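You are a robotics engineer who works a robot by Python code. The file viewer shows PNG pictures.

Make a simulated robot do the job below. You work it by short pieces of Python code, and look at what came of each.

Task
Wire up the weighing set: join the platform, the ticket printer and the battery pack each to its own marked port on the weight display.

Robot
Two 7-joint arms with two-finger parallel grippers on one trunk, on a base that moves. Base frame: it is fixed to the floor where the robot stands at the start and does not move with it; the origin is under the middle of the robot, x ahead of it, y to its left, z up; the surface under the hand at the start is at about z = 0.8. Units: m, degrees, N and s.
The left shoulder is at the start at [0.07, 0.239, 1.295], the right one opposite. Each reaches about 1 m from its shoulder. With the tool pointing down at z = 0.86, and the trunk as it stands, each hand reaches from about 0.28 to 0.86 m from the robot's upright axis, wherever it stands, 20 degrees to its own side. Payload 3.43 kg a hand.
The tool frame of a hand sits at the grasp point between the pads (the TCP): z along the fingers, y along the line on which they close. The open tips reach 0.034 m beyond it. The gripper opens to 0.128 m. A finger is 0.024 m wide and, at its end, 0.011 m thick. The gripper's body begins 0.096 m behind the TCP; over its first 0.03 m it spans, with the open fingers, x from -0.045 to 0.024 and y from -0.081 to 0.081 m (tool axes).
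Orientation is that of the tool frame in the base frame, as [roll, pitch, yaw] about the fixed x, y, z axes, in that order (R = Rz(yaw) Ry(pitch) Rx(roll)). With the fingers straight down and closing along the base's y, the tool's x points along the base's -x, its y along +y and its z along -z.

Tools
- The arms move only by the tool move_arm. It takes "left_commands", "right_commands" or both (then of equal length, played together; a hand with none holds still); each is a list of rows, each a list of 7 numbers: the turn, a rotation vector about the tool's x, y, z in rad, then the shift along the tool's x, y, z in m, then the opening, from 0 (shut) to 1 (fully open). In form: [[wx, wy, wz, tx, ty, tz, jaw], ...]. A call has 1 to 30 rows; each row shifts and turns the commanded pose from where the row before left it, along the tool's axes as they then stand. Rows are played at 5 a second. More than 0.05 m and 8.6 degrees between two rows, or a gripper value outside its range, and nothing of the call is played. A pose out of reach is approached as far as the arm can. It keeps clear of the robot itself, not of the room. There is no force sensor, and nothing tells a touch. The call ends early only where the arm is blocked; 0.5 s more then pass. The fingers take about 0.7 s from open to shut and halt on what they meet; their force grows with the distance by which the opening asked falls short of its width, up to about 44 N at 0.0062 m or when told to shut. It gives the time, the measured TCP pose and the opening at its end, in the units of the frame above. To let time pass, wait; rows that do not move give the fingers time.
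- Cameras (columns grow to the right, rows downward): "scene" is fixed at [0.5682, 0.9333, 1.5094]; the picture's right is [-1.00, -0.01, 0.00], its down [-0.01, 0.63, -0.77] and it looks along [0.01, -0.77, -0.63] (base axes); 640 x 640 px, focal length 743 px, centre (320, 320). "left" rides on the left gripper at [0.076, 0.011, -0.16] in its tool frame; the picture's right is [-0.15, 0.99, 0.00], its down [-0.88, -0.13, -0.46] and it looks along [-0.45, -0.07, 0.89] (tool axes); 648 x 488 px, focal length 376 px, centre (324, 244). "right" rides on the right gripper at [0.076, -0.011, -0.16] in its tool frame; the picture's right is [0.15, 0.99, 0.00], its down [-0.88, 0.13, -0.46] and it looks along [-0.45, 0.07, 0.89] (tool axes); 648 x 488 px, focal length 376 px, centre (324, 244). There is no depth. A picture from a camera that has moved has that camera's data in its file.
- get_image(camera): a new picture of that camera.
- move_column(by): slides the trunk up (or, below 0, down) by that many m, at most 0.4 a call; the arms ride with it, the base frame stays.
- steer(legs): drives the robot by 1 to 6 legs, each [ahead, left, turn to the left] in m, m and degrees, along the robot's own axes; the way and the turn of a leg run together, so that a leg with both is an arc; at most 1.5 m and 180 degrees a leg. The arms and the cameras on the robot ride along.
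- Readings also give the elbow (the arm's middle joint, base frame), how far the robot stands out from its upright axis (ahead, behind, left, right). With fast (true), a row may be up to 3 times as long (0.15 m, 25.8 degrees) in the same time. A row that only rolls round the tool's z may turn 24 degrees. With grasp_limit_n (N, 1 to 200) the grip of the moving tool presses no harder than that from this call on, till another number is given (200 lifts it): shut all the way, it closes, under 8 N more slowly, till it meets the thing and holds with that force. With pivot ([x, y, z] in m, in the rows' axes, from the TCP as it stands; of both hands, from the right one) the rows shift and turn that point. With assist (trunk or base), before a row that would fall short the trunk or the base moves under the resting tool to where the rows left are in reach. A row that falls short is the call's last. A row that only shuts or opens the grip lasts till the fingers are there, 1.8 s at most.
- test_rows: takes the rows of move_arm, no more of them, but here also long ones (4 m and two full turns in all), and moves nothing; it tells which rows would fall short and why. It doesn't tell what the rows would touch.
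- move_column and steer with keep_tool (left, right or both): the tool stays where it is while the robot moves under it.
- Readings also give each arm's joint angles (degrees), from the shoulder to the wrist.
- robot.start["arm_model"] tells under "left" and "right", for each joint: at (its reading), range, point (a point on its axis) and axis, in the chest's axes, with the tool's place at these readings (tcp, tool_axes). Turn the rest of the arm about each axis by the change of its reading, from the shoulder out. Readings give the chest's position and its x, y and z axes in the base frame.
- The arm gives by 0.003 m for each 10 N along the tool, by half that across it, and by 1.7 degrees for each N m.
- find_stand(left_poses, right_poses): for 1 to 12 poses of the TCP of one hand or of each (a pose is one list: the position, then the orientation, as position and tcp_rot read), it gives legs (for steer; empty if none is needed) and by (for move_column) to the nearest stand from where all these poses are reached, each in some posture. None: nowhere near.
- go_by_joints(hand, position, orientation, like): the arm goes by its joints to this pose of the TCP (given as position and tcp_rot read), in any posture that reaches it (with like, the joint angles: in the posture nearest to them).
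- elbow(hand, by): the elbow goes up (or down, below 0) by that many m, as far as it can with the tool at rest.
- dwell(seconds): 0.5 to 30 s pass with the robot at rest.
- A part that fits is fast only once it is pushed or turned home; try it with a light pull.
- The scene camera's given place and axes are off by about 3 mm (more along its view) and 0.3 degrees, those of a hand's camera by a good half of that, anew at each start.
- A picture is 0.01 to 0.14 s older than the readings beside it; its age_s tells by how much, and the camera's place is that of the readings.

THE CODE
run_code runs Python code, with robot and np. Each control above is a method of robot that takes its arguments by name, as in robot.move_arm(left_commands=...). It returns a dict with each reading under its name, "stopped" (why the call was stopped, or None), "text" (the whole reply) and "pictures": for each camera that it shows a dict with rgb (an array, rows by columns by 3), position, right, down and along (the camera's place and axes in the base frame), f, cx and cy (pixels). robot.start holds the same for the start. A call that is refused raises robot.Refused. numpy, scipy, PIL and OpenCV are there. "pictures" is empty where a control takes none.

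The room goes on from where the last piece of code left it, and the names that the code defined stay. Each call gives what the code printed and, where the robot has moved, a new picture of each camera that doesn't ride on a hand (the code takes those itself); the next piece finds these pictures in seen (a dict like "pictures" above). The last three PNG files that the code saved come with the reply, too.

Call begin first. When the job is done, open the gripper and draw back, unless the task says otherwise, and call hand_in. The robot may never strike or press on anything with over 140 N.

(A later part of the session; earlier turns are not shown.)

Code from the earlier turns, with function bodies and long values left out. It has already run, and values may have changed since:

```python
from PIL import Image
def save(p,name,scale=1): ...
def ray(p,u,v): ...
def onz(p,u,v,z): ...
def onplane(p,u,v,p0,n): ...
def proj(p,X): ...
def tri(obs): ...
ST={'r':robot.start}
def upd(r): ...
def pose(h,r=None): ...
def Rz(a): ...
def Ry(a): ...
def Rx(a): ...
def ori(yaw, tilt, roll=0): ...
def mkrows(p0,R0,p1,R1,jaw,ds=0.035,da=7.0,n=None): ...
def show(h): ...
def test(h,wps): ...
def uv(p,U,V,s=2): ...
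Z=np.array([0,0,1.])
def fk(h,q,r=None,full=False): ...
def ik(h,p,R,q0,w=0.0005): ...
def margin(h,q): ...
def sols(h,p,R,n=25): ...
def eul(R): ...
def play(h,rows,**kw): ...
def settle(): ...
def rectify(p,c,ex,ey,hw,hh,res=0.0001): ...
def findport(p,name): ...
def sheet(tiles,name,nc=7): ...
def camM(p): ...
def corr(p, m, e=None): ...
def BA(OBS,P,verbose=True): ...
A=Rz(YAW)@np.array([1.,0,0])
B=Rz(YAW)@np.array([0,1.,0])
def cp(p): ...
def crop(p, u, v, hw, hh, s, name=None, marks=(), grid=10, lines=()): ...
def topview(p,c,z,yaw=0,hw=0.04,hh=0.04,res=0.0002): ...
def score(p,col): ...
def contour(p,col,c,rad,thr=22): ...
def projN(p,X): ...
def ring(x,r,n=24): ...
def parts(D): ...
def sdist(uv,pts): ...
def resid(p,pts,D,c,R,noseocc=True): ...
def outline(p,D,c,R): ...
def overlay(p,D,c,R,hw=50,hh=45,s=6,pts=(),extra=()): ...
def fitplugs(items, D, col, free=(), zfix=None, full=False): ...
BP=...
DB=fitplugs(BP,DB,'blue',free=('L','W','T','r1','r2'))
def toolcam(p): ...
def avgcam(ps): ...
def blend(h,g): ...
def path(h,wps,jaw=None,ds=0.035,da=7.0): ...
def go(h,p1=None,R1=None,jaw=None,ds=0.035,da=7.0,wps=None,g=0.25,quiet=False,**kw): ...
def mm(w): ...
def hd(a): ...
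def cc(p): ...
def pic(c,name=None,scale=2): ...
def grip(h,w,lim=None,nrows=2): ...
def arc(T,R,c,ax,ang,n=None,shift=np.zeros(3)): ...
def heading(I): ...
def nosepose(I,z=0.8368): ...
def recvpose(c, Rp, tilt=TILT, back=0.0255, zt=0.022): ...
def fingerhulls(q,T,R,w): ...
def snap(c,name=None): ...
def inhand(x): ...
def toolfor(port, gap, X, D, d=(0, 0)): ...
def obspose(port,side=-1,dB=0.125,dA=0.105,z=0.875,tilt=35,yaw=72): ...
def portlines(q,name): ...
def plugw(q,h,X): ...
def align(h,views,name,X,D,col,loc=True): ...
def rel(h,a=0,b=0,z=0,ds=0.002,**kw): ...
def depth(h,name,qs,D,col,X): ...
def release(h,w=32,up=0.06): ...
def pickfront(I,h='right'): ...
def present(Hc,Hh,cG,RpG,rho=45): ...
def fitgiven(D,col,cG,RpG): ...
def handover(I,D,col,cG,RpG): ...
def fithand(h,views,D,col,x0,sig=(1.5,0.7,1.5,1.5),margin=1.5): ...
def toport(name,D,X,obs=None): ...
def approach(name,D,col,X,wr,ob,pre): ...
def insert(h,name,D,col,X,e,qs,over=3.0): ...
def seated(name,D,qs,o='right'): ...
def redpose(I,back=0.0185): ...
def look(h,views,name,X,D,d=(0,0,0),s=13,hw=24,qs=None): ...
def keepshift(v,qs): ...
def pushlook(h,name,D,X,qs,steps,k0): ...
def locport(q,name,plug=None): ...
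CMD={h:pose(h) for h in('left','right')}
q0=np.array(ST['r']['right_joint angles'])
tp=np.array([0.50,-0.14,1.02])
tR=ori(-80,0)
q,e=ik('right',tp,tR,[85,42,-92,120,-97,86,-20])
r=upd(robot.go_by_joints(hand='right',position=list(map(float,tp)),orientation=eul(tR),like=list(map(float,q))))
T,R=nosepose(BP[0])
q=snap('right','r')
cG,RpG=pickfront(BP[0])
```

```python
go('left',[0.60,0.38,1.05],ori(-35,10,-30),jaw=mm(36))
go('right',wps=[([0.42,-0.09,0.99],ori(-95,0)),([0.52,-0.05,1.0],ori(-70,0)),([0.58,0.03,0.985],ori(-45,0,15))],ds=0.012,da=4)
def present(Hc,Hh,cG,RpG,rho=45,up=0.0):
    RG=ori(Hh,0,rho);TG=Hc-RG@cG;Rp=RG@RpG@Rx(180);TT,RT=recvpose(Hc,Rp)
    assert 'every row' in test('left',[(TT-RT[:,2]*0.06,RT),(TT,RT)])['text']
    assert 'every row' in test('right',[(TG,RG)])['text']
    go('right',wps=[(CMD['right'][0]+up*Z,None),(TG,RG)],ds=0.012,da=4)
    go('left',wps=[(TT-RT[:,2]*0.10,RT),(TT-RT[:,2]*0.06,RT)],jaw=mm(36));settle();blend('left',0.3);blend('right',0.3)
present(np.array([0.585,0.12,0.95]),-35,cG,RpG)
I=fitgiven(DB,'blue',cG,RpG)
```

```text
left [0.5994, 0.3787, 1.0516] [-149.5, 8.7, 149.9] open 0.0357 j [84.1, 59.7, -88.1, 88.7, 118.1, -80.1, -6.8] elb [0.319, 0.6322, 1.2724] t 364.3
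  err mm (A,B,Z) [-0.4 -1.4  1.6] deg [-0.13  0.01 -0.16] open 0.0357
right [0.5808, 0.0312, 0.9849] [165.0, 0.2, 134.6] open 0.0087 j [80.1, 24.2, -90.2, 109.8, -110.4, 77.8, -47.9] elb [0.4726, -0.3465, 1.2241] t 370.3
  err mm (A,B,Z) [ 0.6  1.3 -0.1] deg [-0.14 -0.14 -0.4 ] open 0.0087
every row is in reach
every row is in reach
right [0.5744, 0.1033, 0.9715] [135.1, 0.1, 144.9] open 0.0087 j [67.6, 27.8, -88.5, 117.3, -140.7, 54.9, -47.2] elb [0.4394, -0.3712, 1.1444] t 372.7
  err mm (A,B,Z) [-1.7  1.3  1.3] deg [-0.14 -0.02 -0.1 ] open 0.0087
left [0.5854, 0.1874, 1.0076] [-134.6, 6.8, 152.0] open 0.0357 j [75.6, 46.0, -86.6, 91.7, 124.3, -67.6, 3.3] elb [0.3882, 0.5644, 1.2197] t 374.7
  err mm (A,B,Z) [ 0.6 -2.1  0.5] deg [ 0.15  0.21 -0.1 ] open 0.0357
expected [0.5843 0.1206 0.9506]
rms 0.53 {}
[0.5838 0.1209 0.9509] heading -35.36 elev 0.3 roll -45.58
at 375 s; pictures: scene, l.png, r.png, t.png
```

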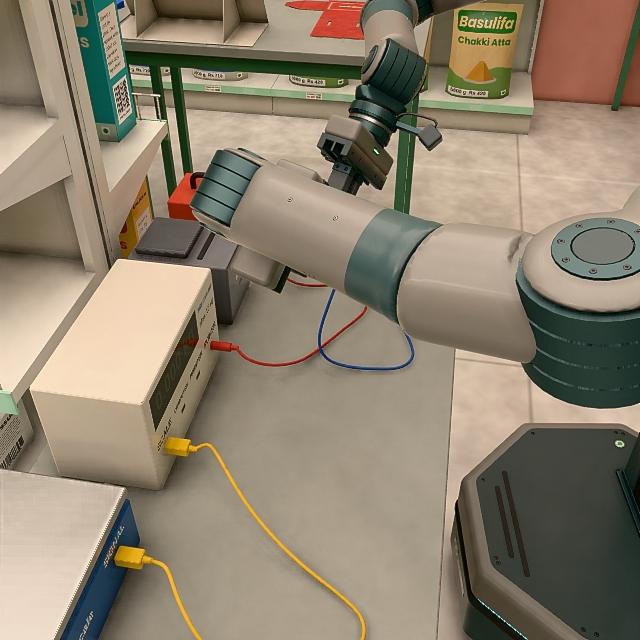

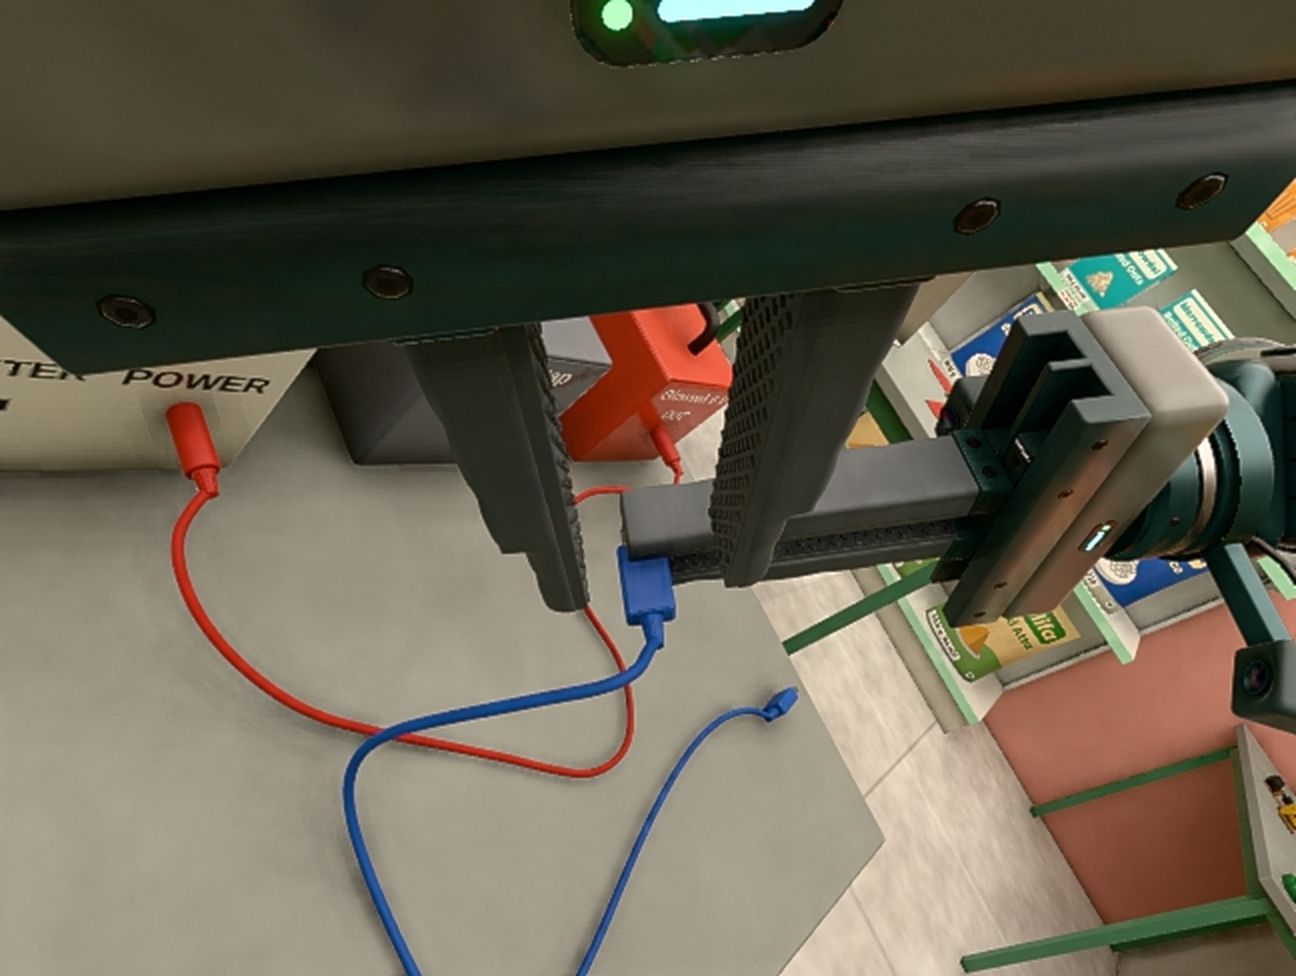

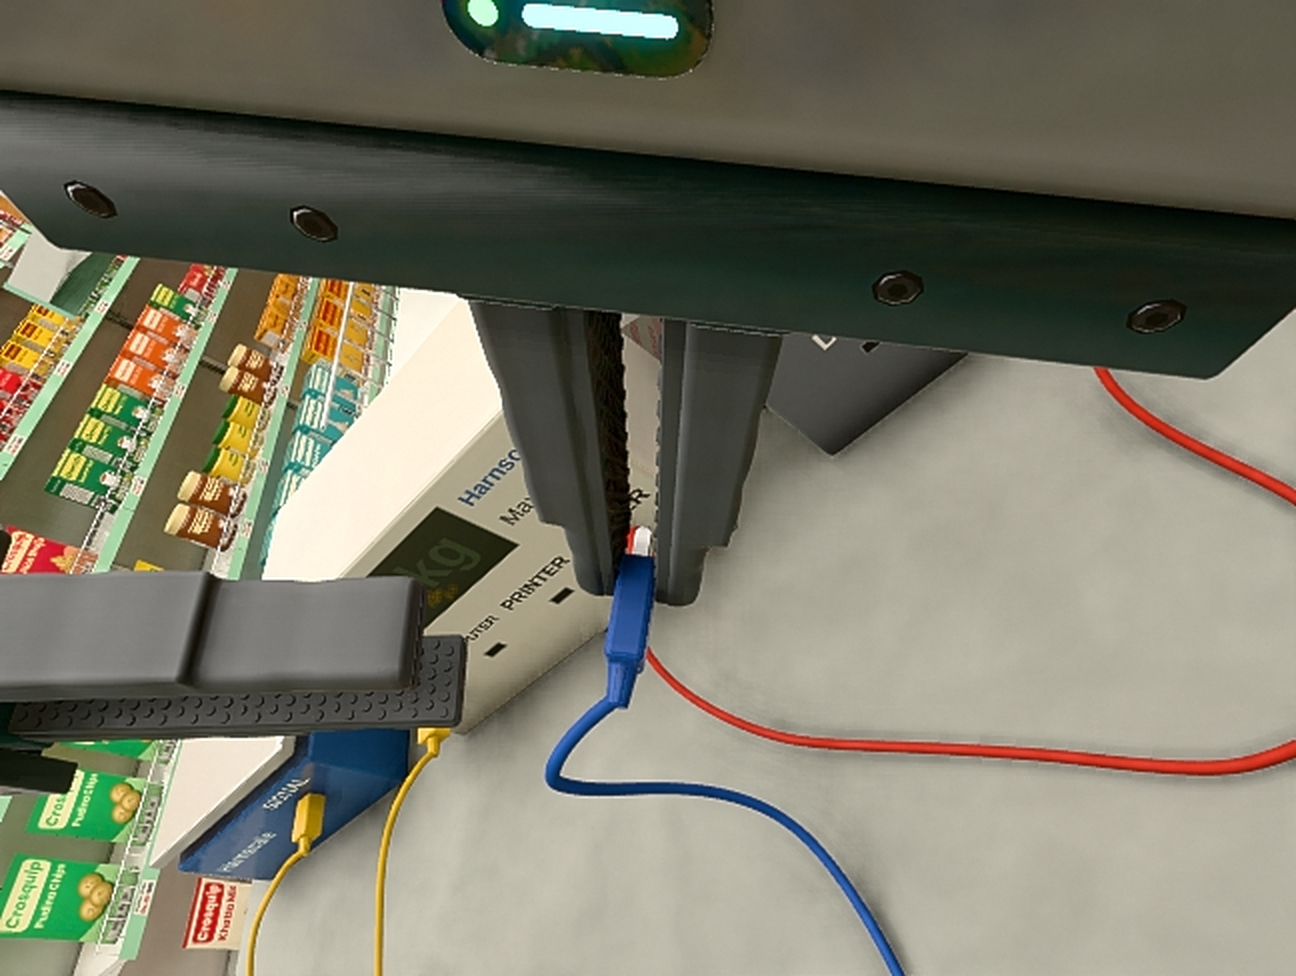

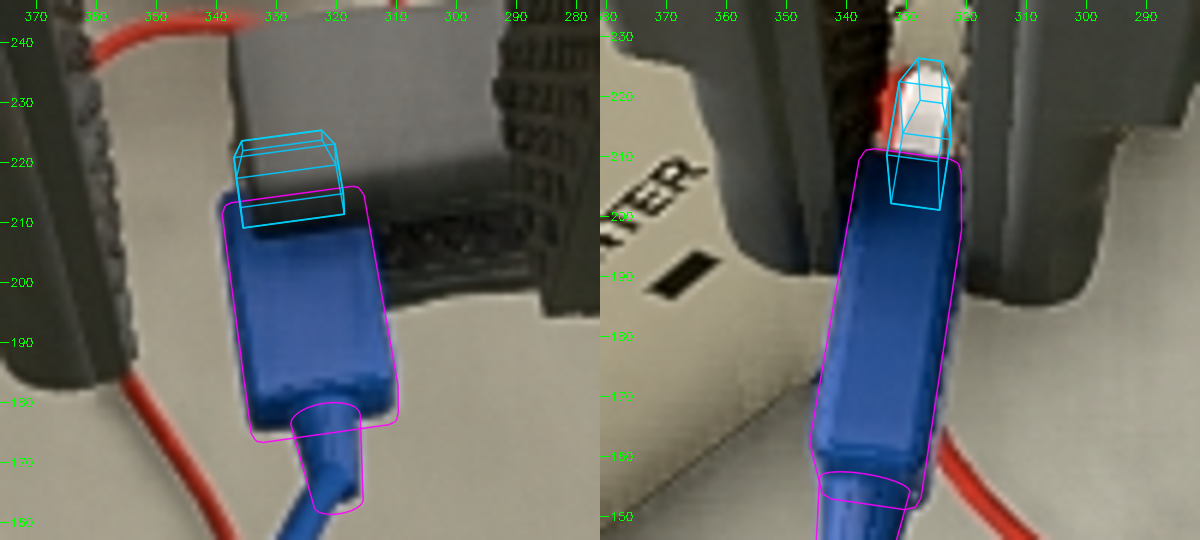

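```python
I['c']=I['c']+I['R'][:,0]*0.001+I['R'][:,1]*0.0005
XH,v=handover(I,DB,'blue',cG,RpG)
```

```text
err mm (A,B,Z) [ 0.6  0.8 -0.7] deg [ 0.16  0.19 -0.05] open 0.0357
left [0.5704, 0.1501, 0.9657] [-134.7, 7.2, 152.0] open 0.0357 j [72.8, 43.1, -89.2, 93.9, 120.9, -60.8, 5.1] elb [0.3953, 0.5482, 1.2015] t 378.0
  err mm (A,B,Z) [ 0.7  0.2 -0.2] deg [ 0.06 -0.21 -0.04] open 0.0357
opening 0.0162
opening 0.0299
opening 0.0155
right [0.6195, 0.0693, 0.9722] [135.0, 0.1, 145.0] open 0.0299 j [69.8, 31.1, -88.9, 111.4, -133.8, 48.2, -54.8] elb [0.4338, -0.3928, 1.1681] t 383.1
  err mm (A,B,Z) [-0.4 -1.6  1.4] deg [-0.05 -0.1   0.05] open 0.0299
prior [-24.6581  -0.2585  26.3553  10.    ]
inhand [-26.54   0.17  27.02  11.46   0.58  -2.51] rms 0.4 [68, 82] sd [0.58 0.15 1.01 0.99 1.05 0.65]
at 384 s; pictures: scene, l.png, r.png, h.png
```

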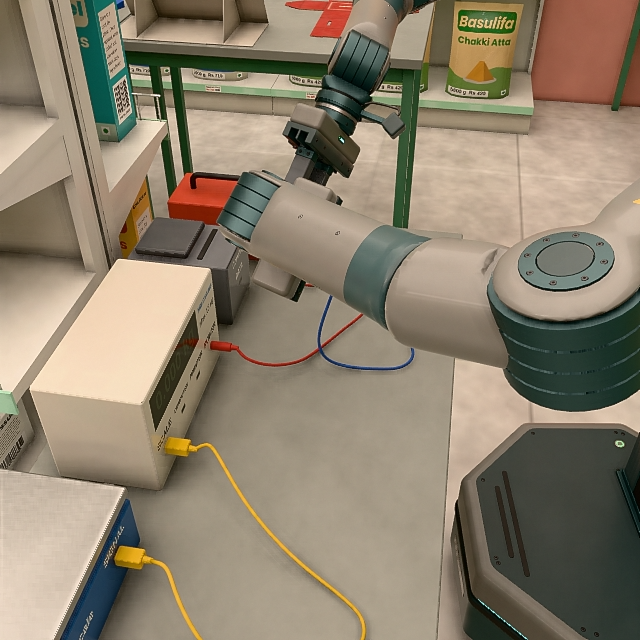

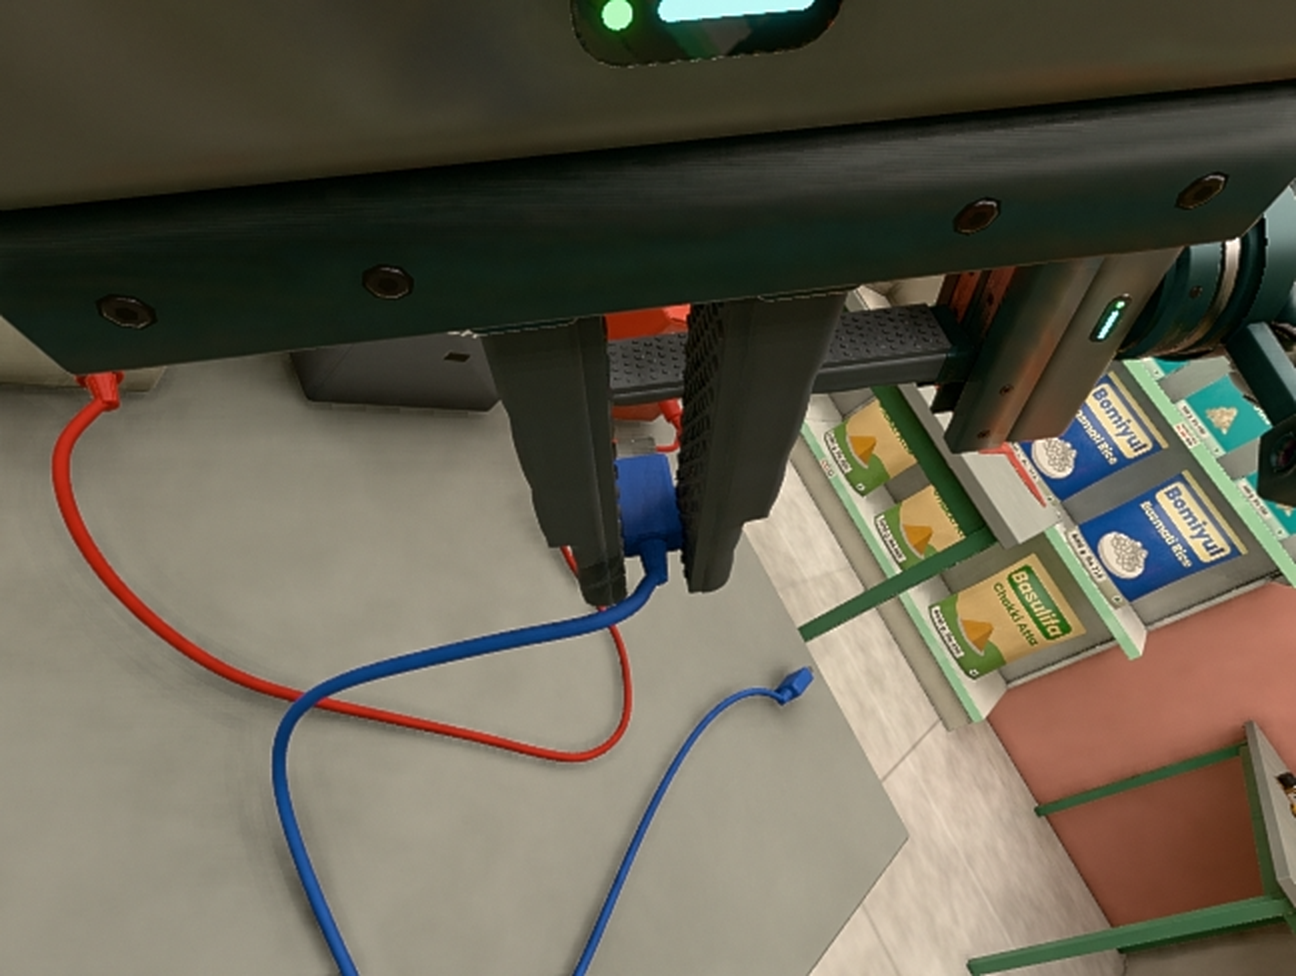

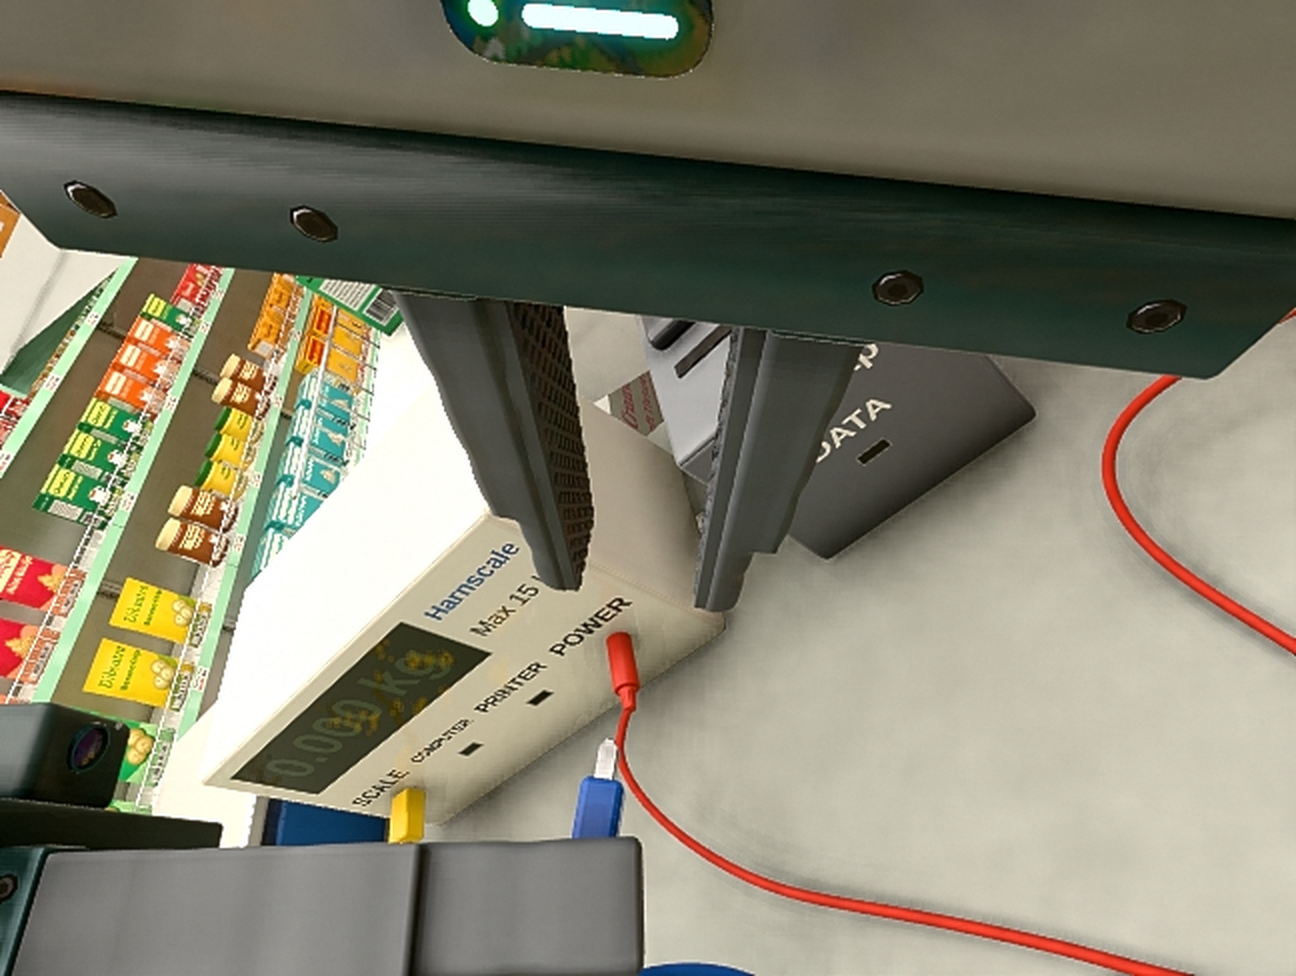

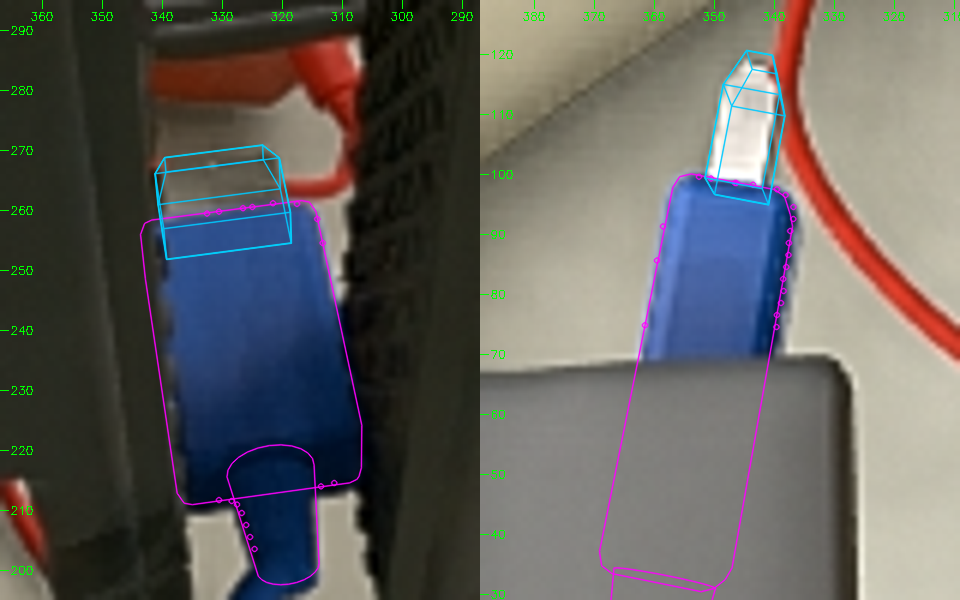

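```python
XH=np.array([-26.5,0.17,27.0,10.7]);DB.update(nl=9.6)
def approach2(name,D,col,X,ob):
    Tg,Rg=CMD['right'];To,Ro_=ob
    wr=[(Tg-Rg[:,2]*0.08-A*0.03,Rg),(To-B*0.05+0.05*Z-0.02*A,Ro_)]
    pre=toolfor(name,0.022,X,D)
    wl=[(pre[0]+0.05*Z-0.03*A,pre[1]),(pre[0]+0.02*Z,pre[1]),pre]
    assert 'every row' in test('right',wr+[ob])['text']
    assert 'every row' in test('left',wl+[toolfor(name,-0.015,X,D)])['text']
    go('right',*wr[0],ds=0.02,quiet=True)
    go('right',*wr[1],jaw=0,ds=0.02,quiet=True)
    go('left',wps=wl,ds=0.012,da=4)
    go('right',*ob,ds=0.02)
    go('left',*toolfor(name,0.012,X,D),ds=0.005);settle();blend('left',0.3);blend('right',0.3)
    vl=snap('left','l');vr=snap('right','r')
    return vl,vr
vl,vr=approach2('printer',DB,'blue',XH,obspose('printer',dA=0.112,z=0.88))
e,d,qs=align('left',[vl,vr],'printer',XH,DB,'blue')
```

```text
every row is in reach
every row is in reach
  err mm (A,B,Z) [ 0.2 -1.4 -0.9] deg [-0.03 -0.05 -0.08] open 0.0299
  err mm (A,B,Z) [0.9 0.7 1. ] deg [ 0.22 -0.02  0.04] open 0.0001
left [0.6716, 0.2495, 0.8663] [-180.0, 10.8, 170.2] open 0.0155 j [82.1, 35.8, -108.9, 92.0, 72.5, -60.0, 53.6] elb [0.4358, 0.5041, 1.2411] t 392.9
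  err mm (A,B,Z) [-0.8 -0.2 -0.1] deg [-0.02 -0.1  -0.12] open 0.0155
right [0.6028, 0.136, 0.8805] [179.8, 35.2, -117.7] open 0.0001 j [85.8, 13.4, -120.7, 98.1, -129.8, 30.5, -131.8] elb [0.4938, -0.2721, 1.249] t 394.3
  err mm (A,B,Z) [-0.2  1.1  0.5] deg [0.25 0.05 0.1 ] open 0.0001
left [0.6807, 0.2485, 0.8669] [-179.9, 10.8, 170.2] open 0.0155 j [81.9, 34.9, -108.4, 89.9, 73.4, -59.9, 52.1] elb [0.4405, 0.4993, 1.2365] t 395.4
  err mm (A,B,Z) [-1.6  0.3  0.5] deg [-0.11 -0.08 -0.14] open 0.0155
left printer ncc 0.99 shift px [-0.2  -0.05]
right printer ncc 0.99 shift px [1.11 0.3 ]
kin tip (A,B,Z) [-12.7    0.2    0.24] seen [-13.81   0.42   1.57] n [31]
at 396 s; pictures: scene, l.png, r.png, t.png
```

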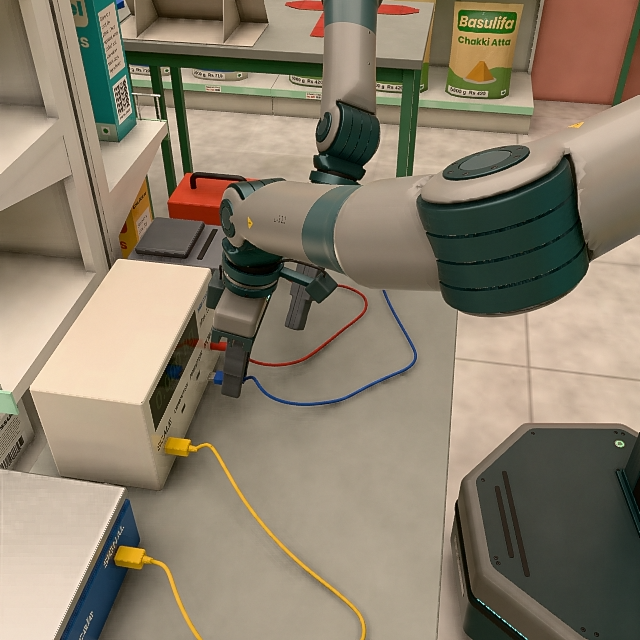

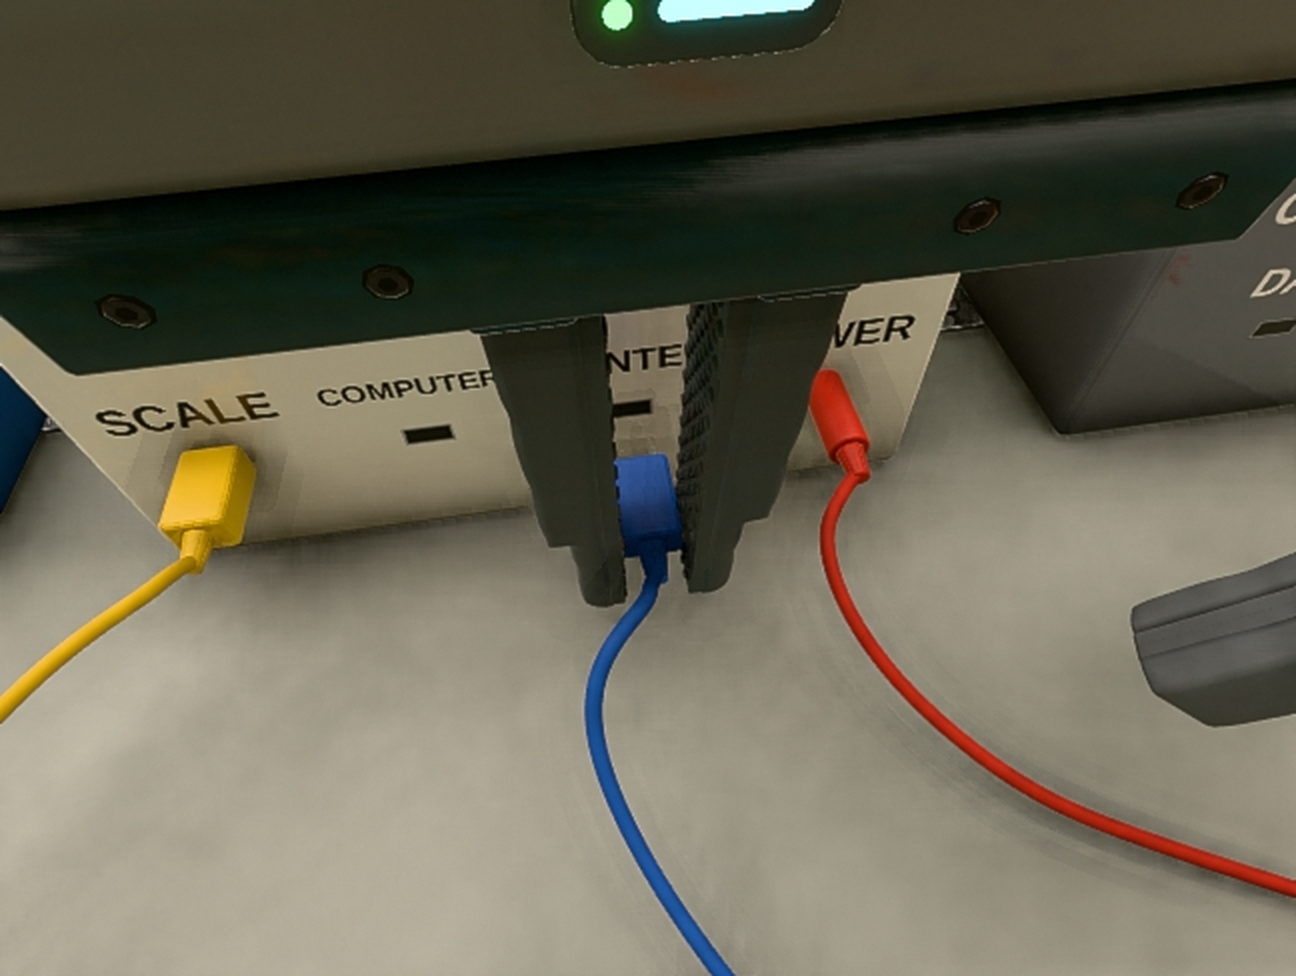

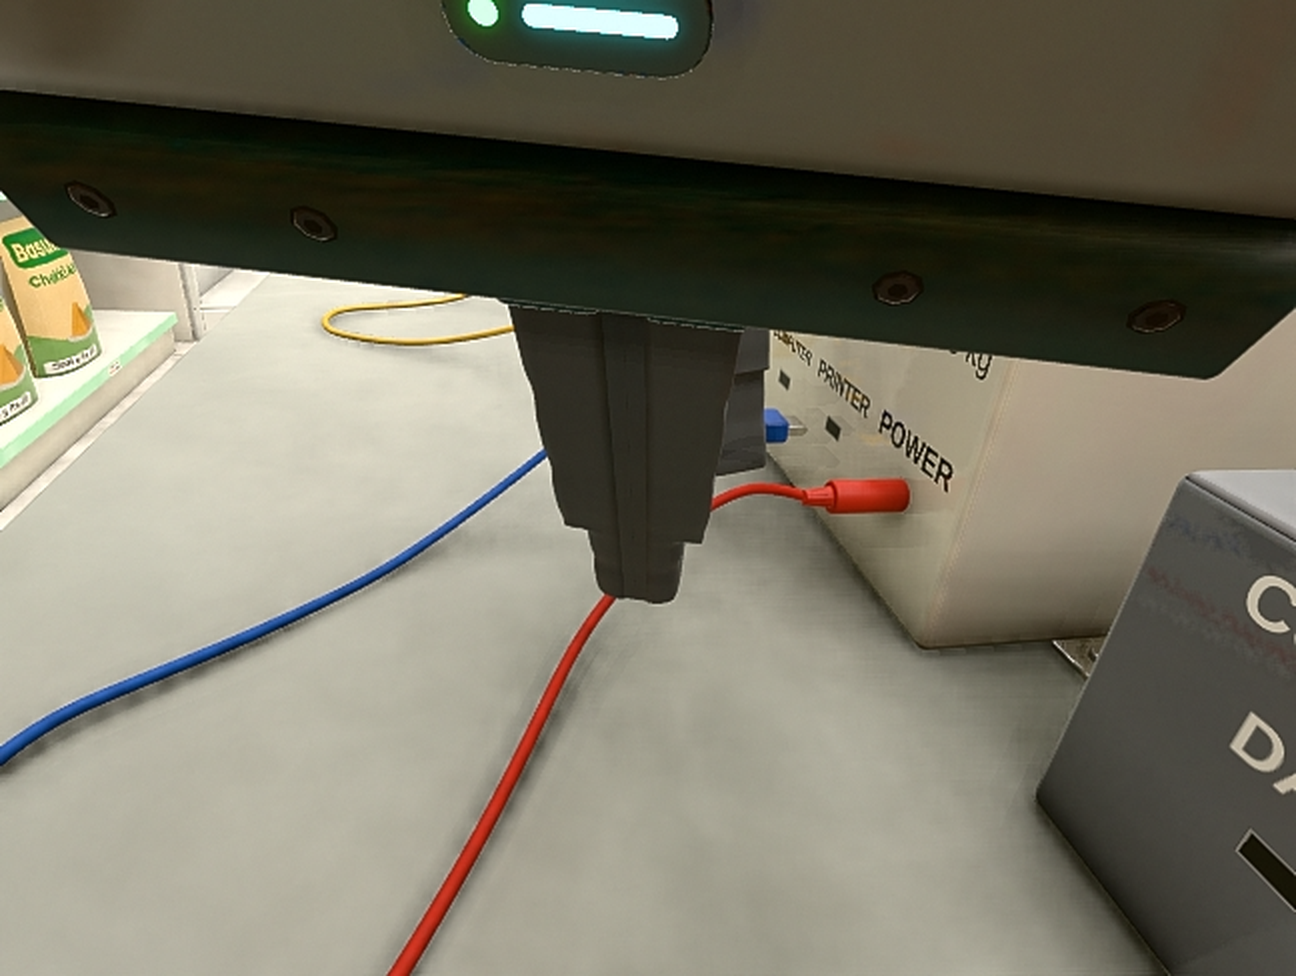

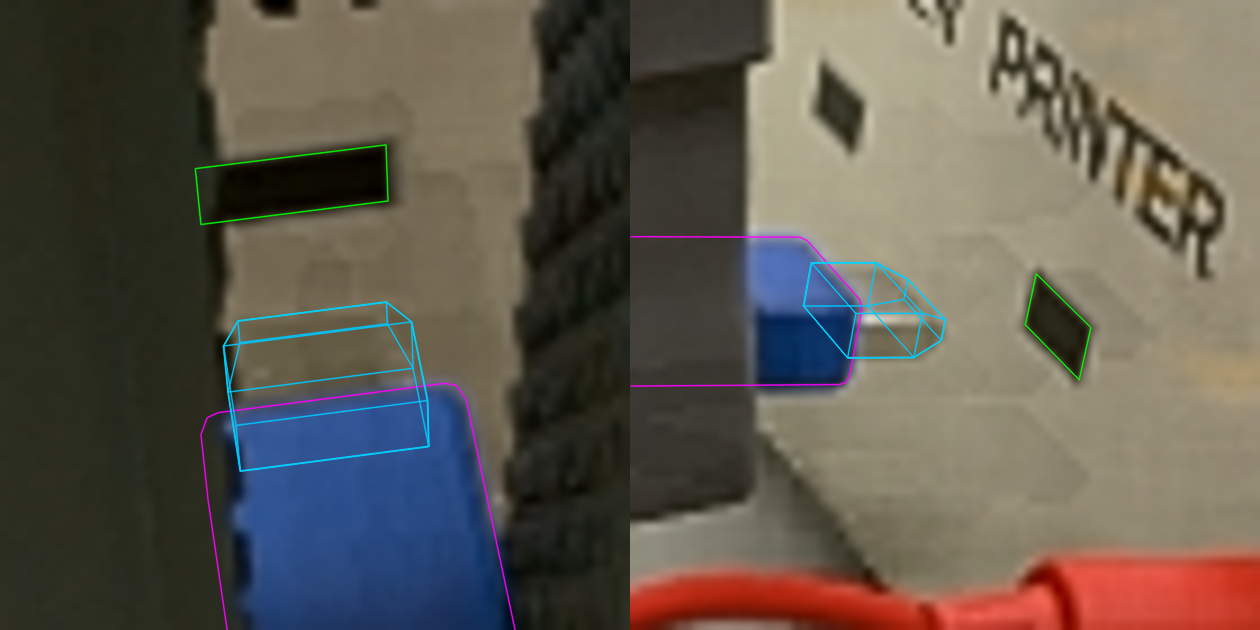

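```python
rel('left',-e[0]-6,-e[1],-e[2]+0.2);settle()
vl=snap('left');vr=snap('right')
e,d,qs=align('left',[vl,vr],'printer',XH,DB,'blue')
```

```text
err mm (A,B,Z) [0.8 0.2 0.6] deg [-0.07 -0.11 -0.  ] open 0.0155
left printer ncc 1.0 shift px [-0.31 -1.08]
right printer ncc 0.98 shift px [1.09 0.38]
kin tip (A,B,Z) [-4.89 -0.22 -1.13] seen [-5.48 -0.02  0.48] n [28]
at 398 s; pictures: scene, t.png
```

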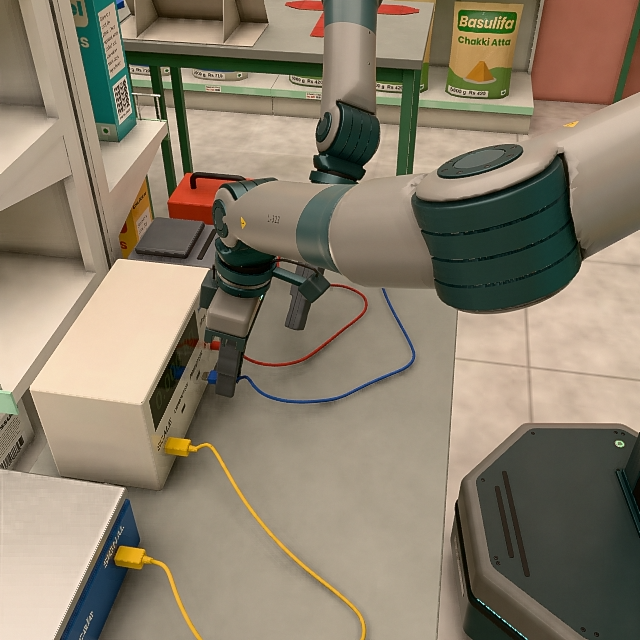

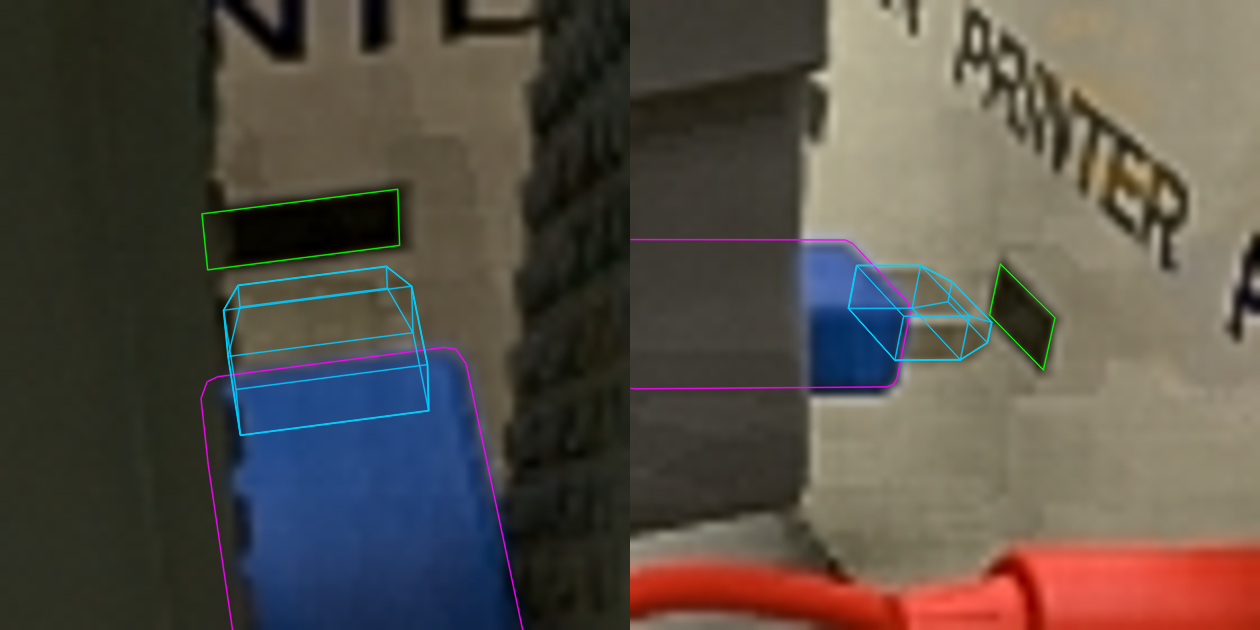

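```python
kc=pushlook('left','printer',DB,XH,qs,(5.5,3,3),-15.1)
```

```text
err mm (A,B,Z) [-0.1 -0.4 -0.5] deg [-0.07 -0.11 -0.  ] open 0.0155
  err mm (A,B,Z) [-1.   0.2 -0.8] deg [-0.04  0.09  0.1 ] open 0.0155
  err mm (A,B,Z) [-3.  -0.1  1. ] deg [-0.02  0.18 -0.1 ] open 0.0155
at 403 s; pictures: scene, t.png
```

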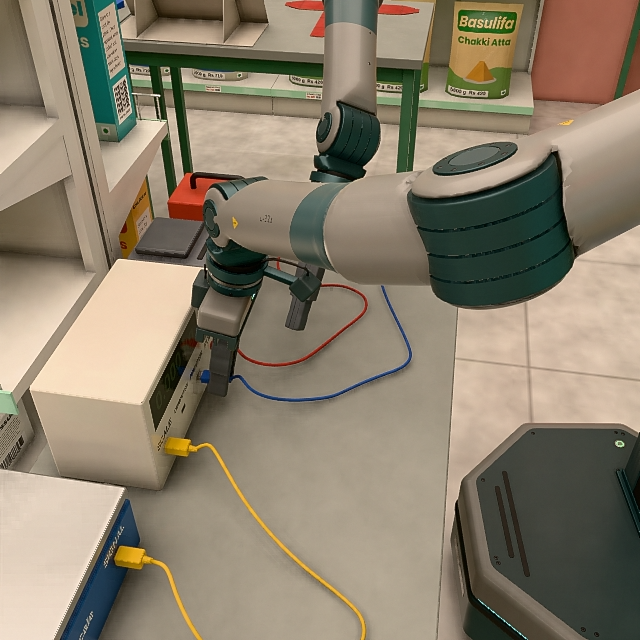

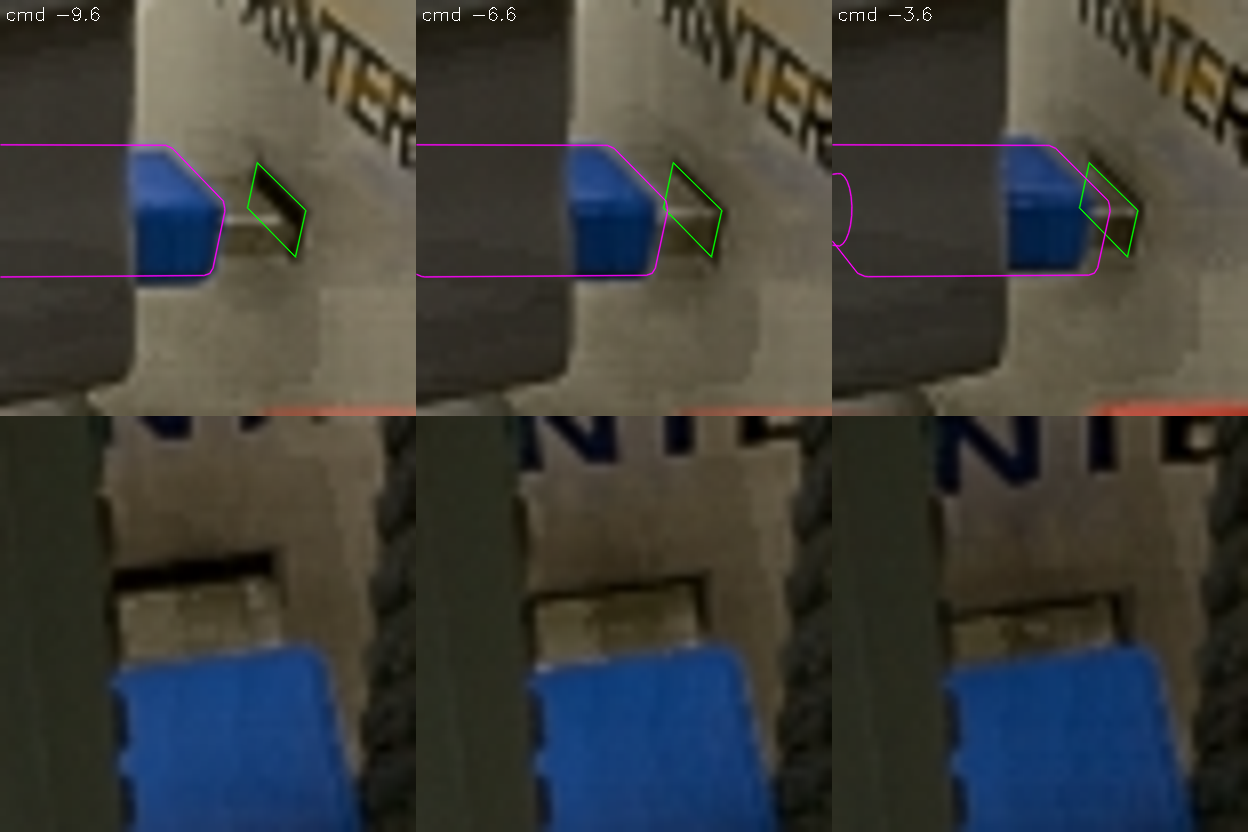

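```python
rel('left',0,0,0.7)
kc=pushlook('left','printer',DB,XH,qs,(3.5,2.5,1.7,1.2),kc)
```

```text
err mm (A,B,Z) [-2.9 -0.1  0.3] deg [-0.02  0.18 -0.  ] open 0.0155
  err mm (A,B,Z) [-4.   1.  -0.9] deg [ 0.03  0.48 -0.1 ] open 0.0155
  err mm (A,B,Z) [-3.5 -0.1 -0.8] deg [ 0.05  0.58 -0.1 ] open 0.0155
  err mm (A,B,Z) [-4.4  0.4  0.4] deg [0.13 0.46 0.02] open 0.0155
  err mm (A,B,Z) [-5.6  0.4  0.4] deg [0.13 0.46 0.02] open 0.0155
at 408 s; pictures: scene, t.png
```

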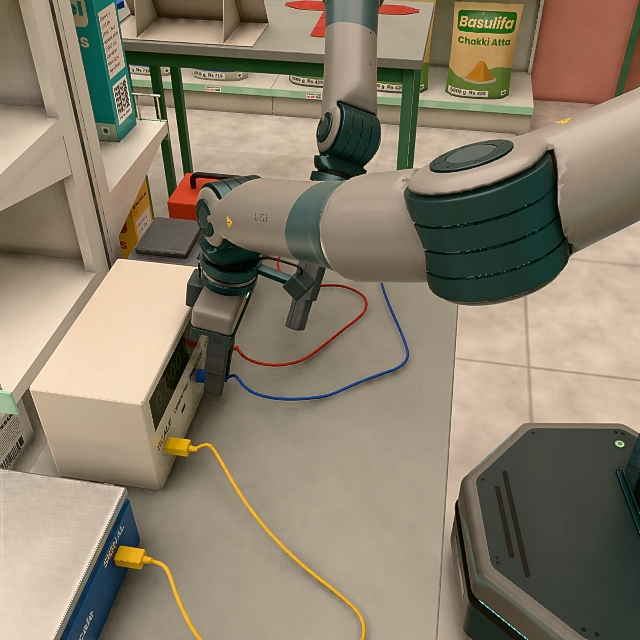

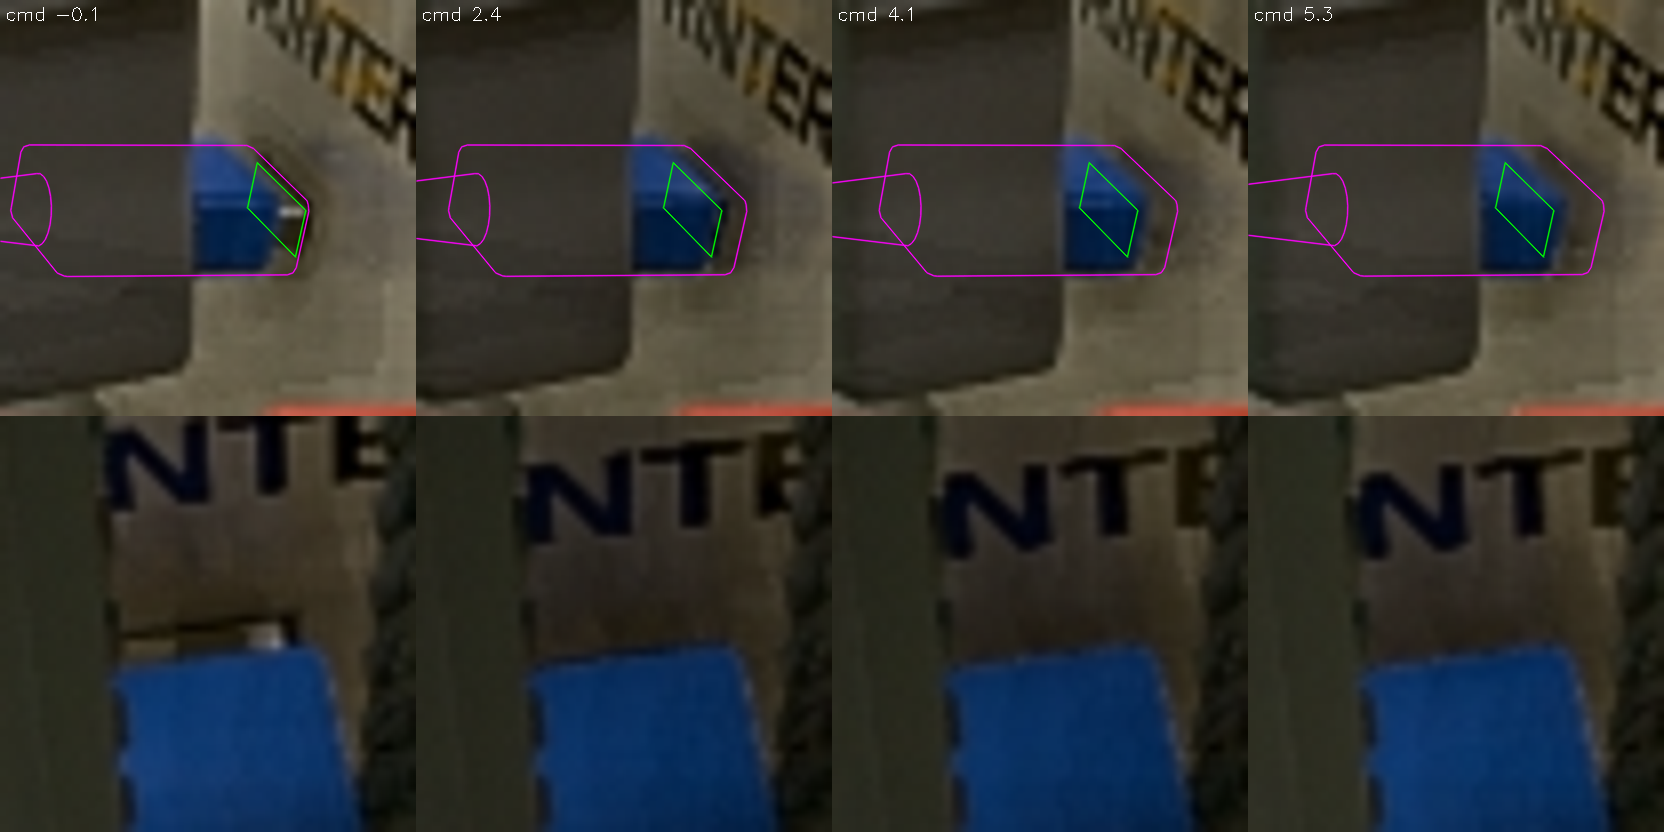

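```python
kc=pushlook('left','printer',DB,XH,qs,(-4.5,-1.7,4.7,-2.9),kc)
release('left',30,0.08)
a=seated('printer',DB,qs,'right');Image.fromarray(a).save('c.png');vl=snap('left','l')
```

```text
err mm (A,B,Z) [-1.1  0.4  0.3] deg [0.09 0.27 0.02] open 0.0155
  err mm (A,B,Z) [0.5 0.4 0.2] deg [0.08 0.17 0.12] open 0.0155
  err mm (A,B,Z) [-4.1  0.3  0.4] deg [0.13 0.46 0.12] open 0.0155
  err mm (A,B,Z) [-1.3  0.3  0.3] deg [0.19 0.25 0.13] open 0.0155
opening 0.0297
left [0.69, 0.2459, 0.9446] [-180.0, 10.9, 170.4] open 0.0297 j [89.5, 36.1, -107.0, 93.0, 79.5, -65.4, 51.0] elb [0.4413, 0.5074, 1.2807] t 418.2
  err mm (A,B,Z) [-0.1 -0.5 -1.3] deg [ 0.03 -0.13  0.12] open 0.0297
at 418 s; pictures: scene, t.png, c.png, l.png
```

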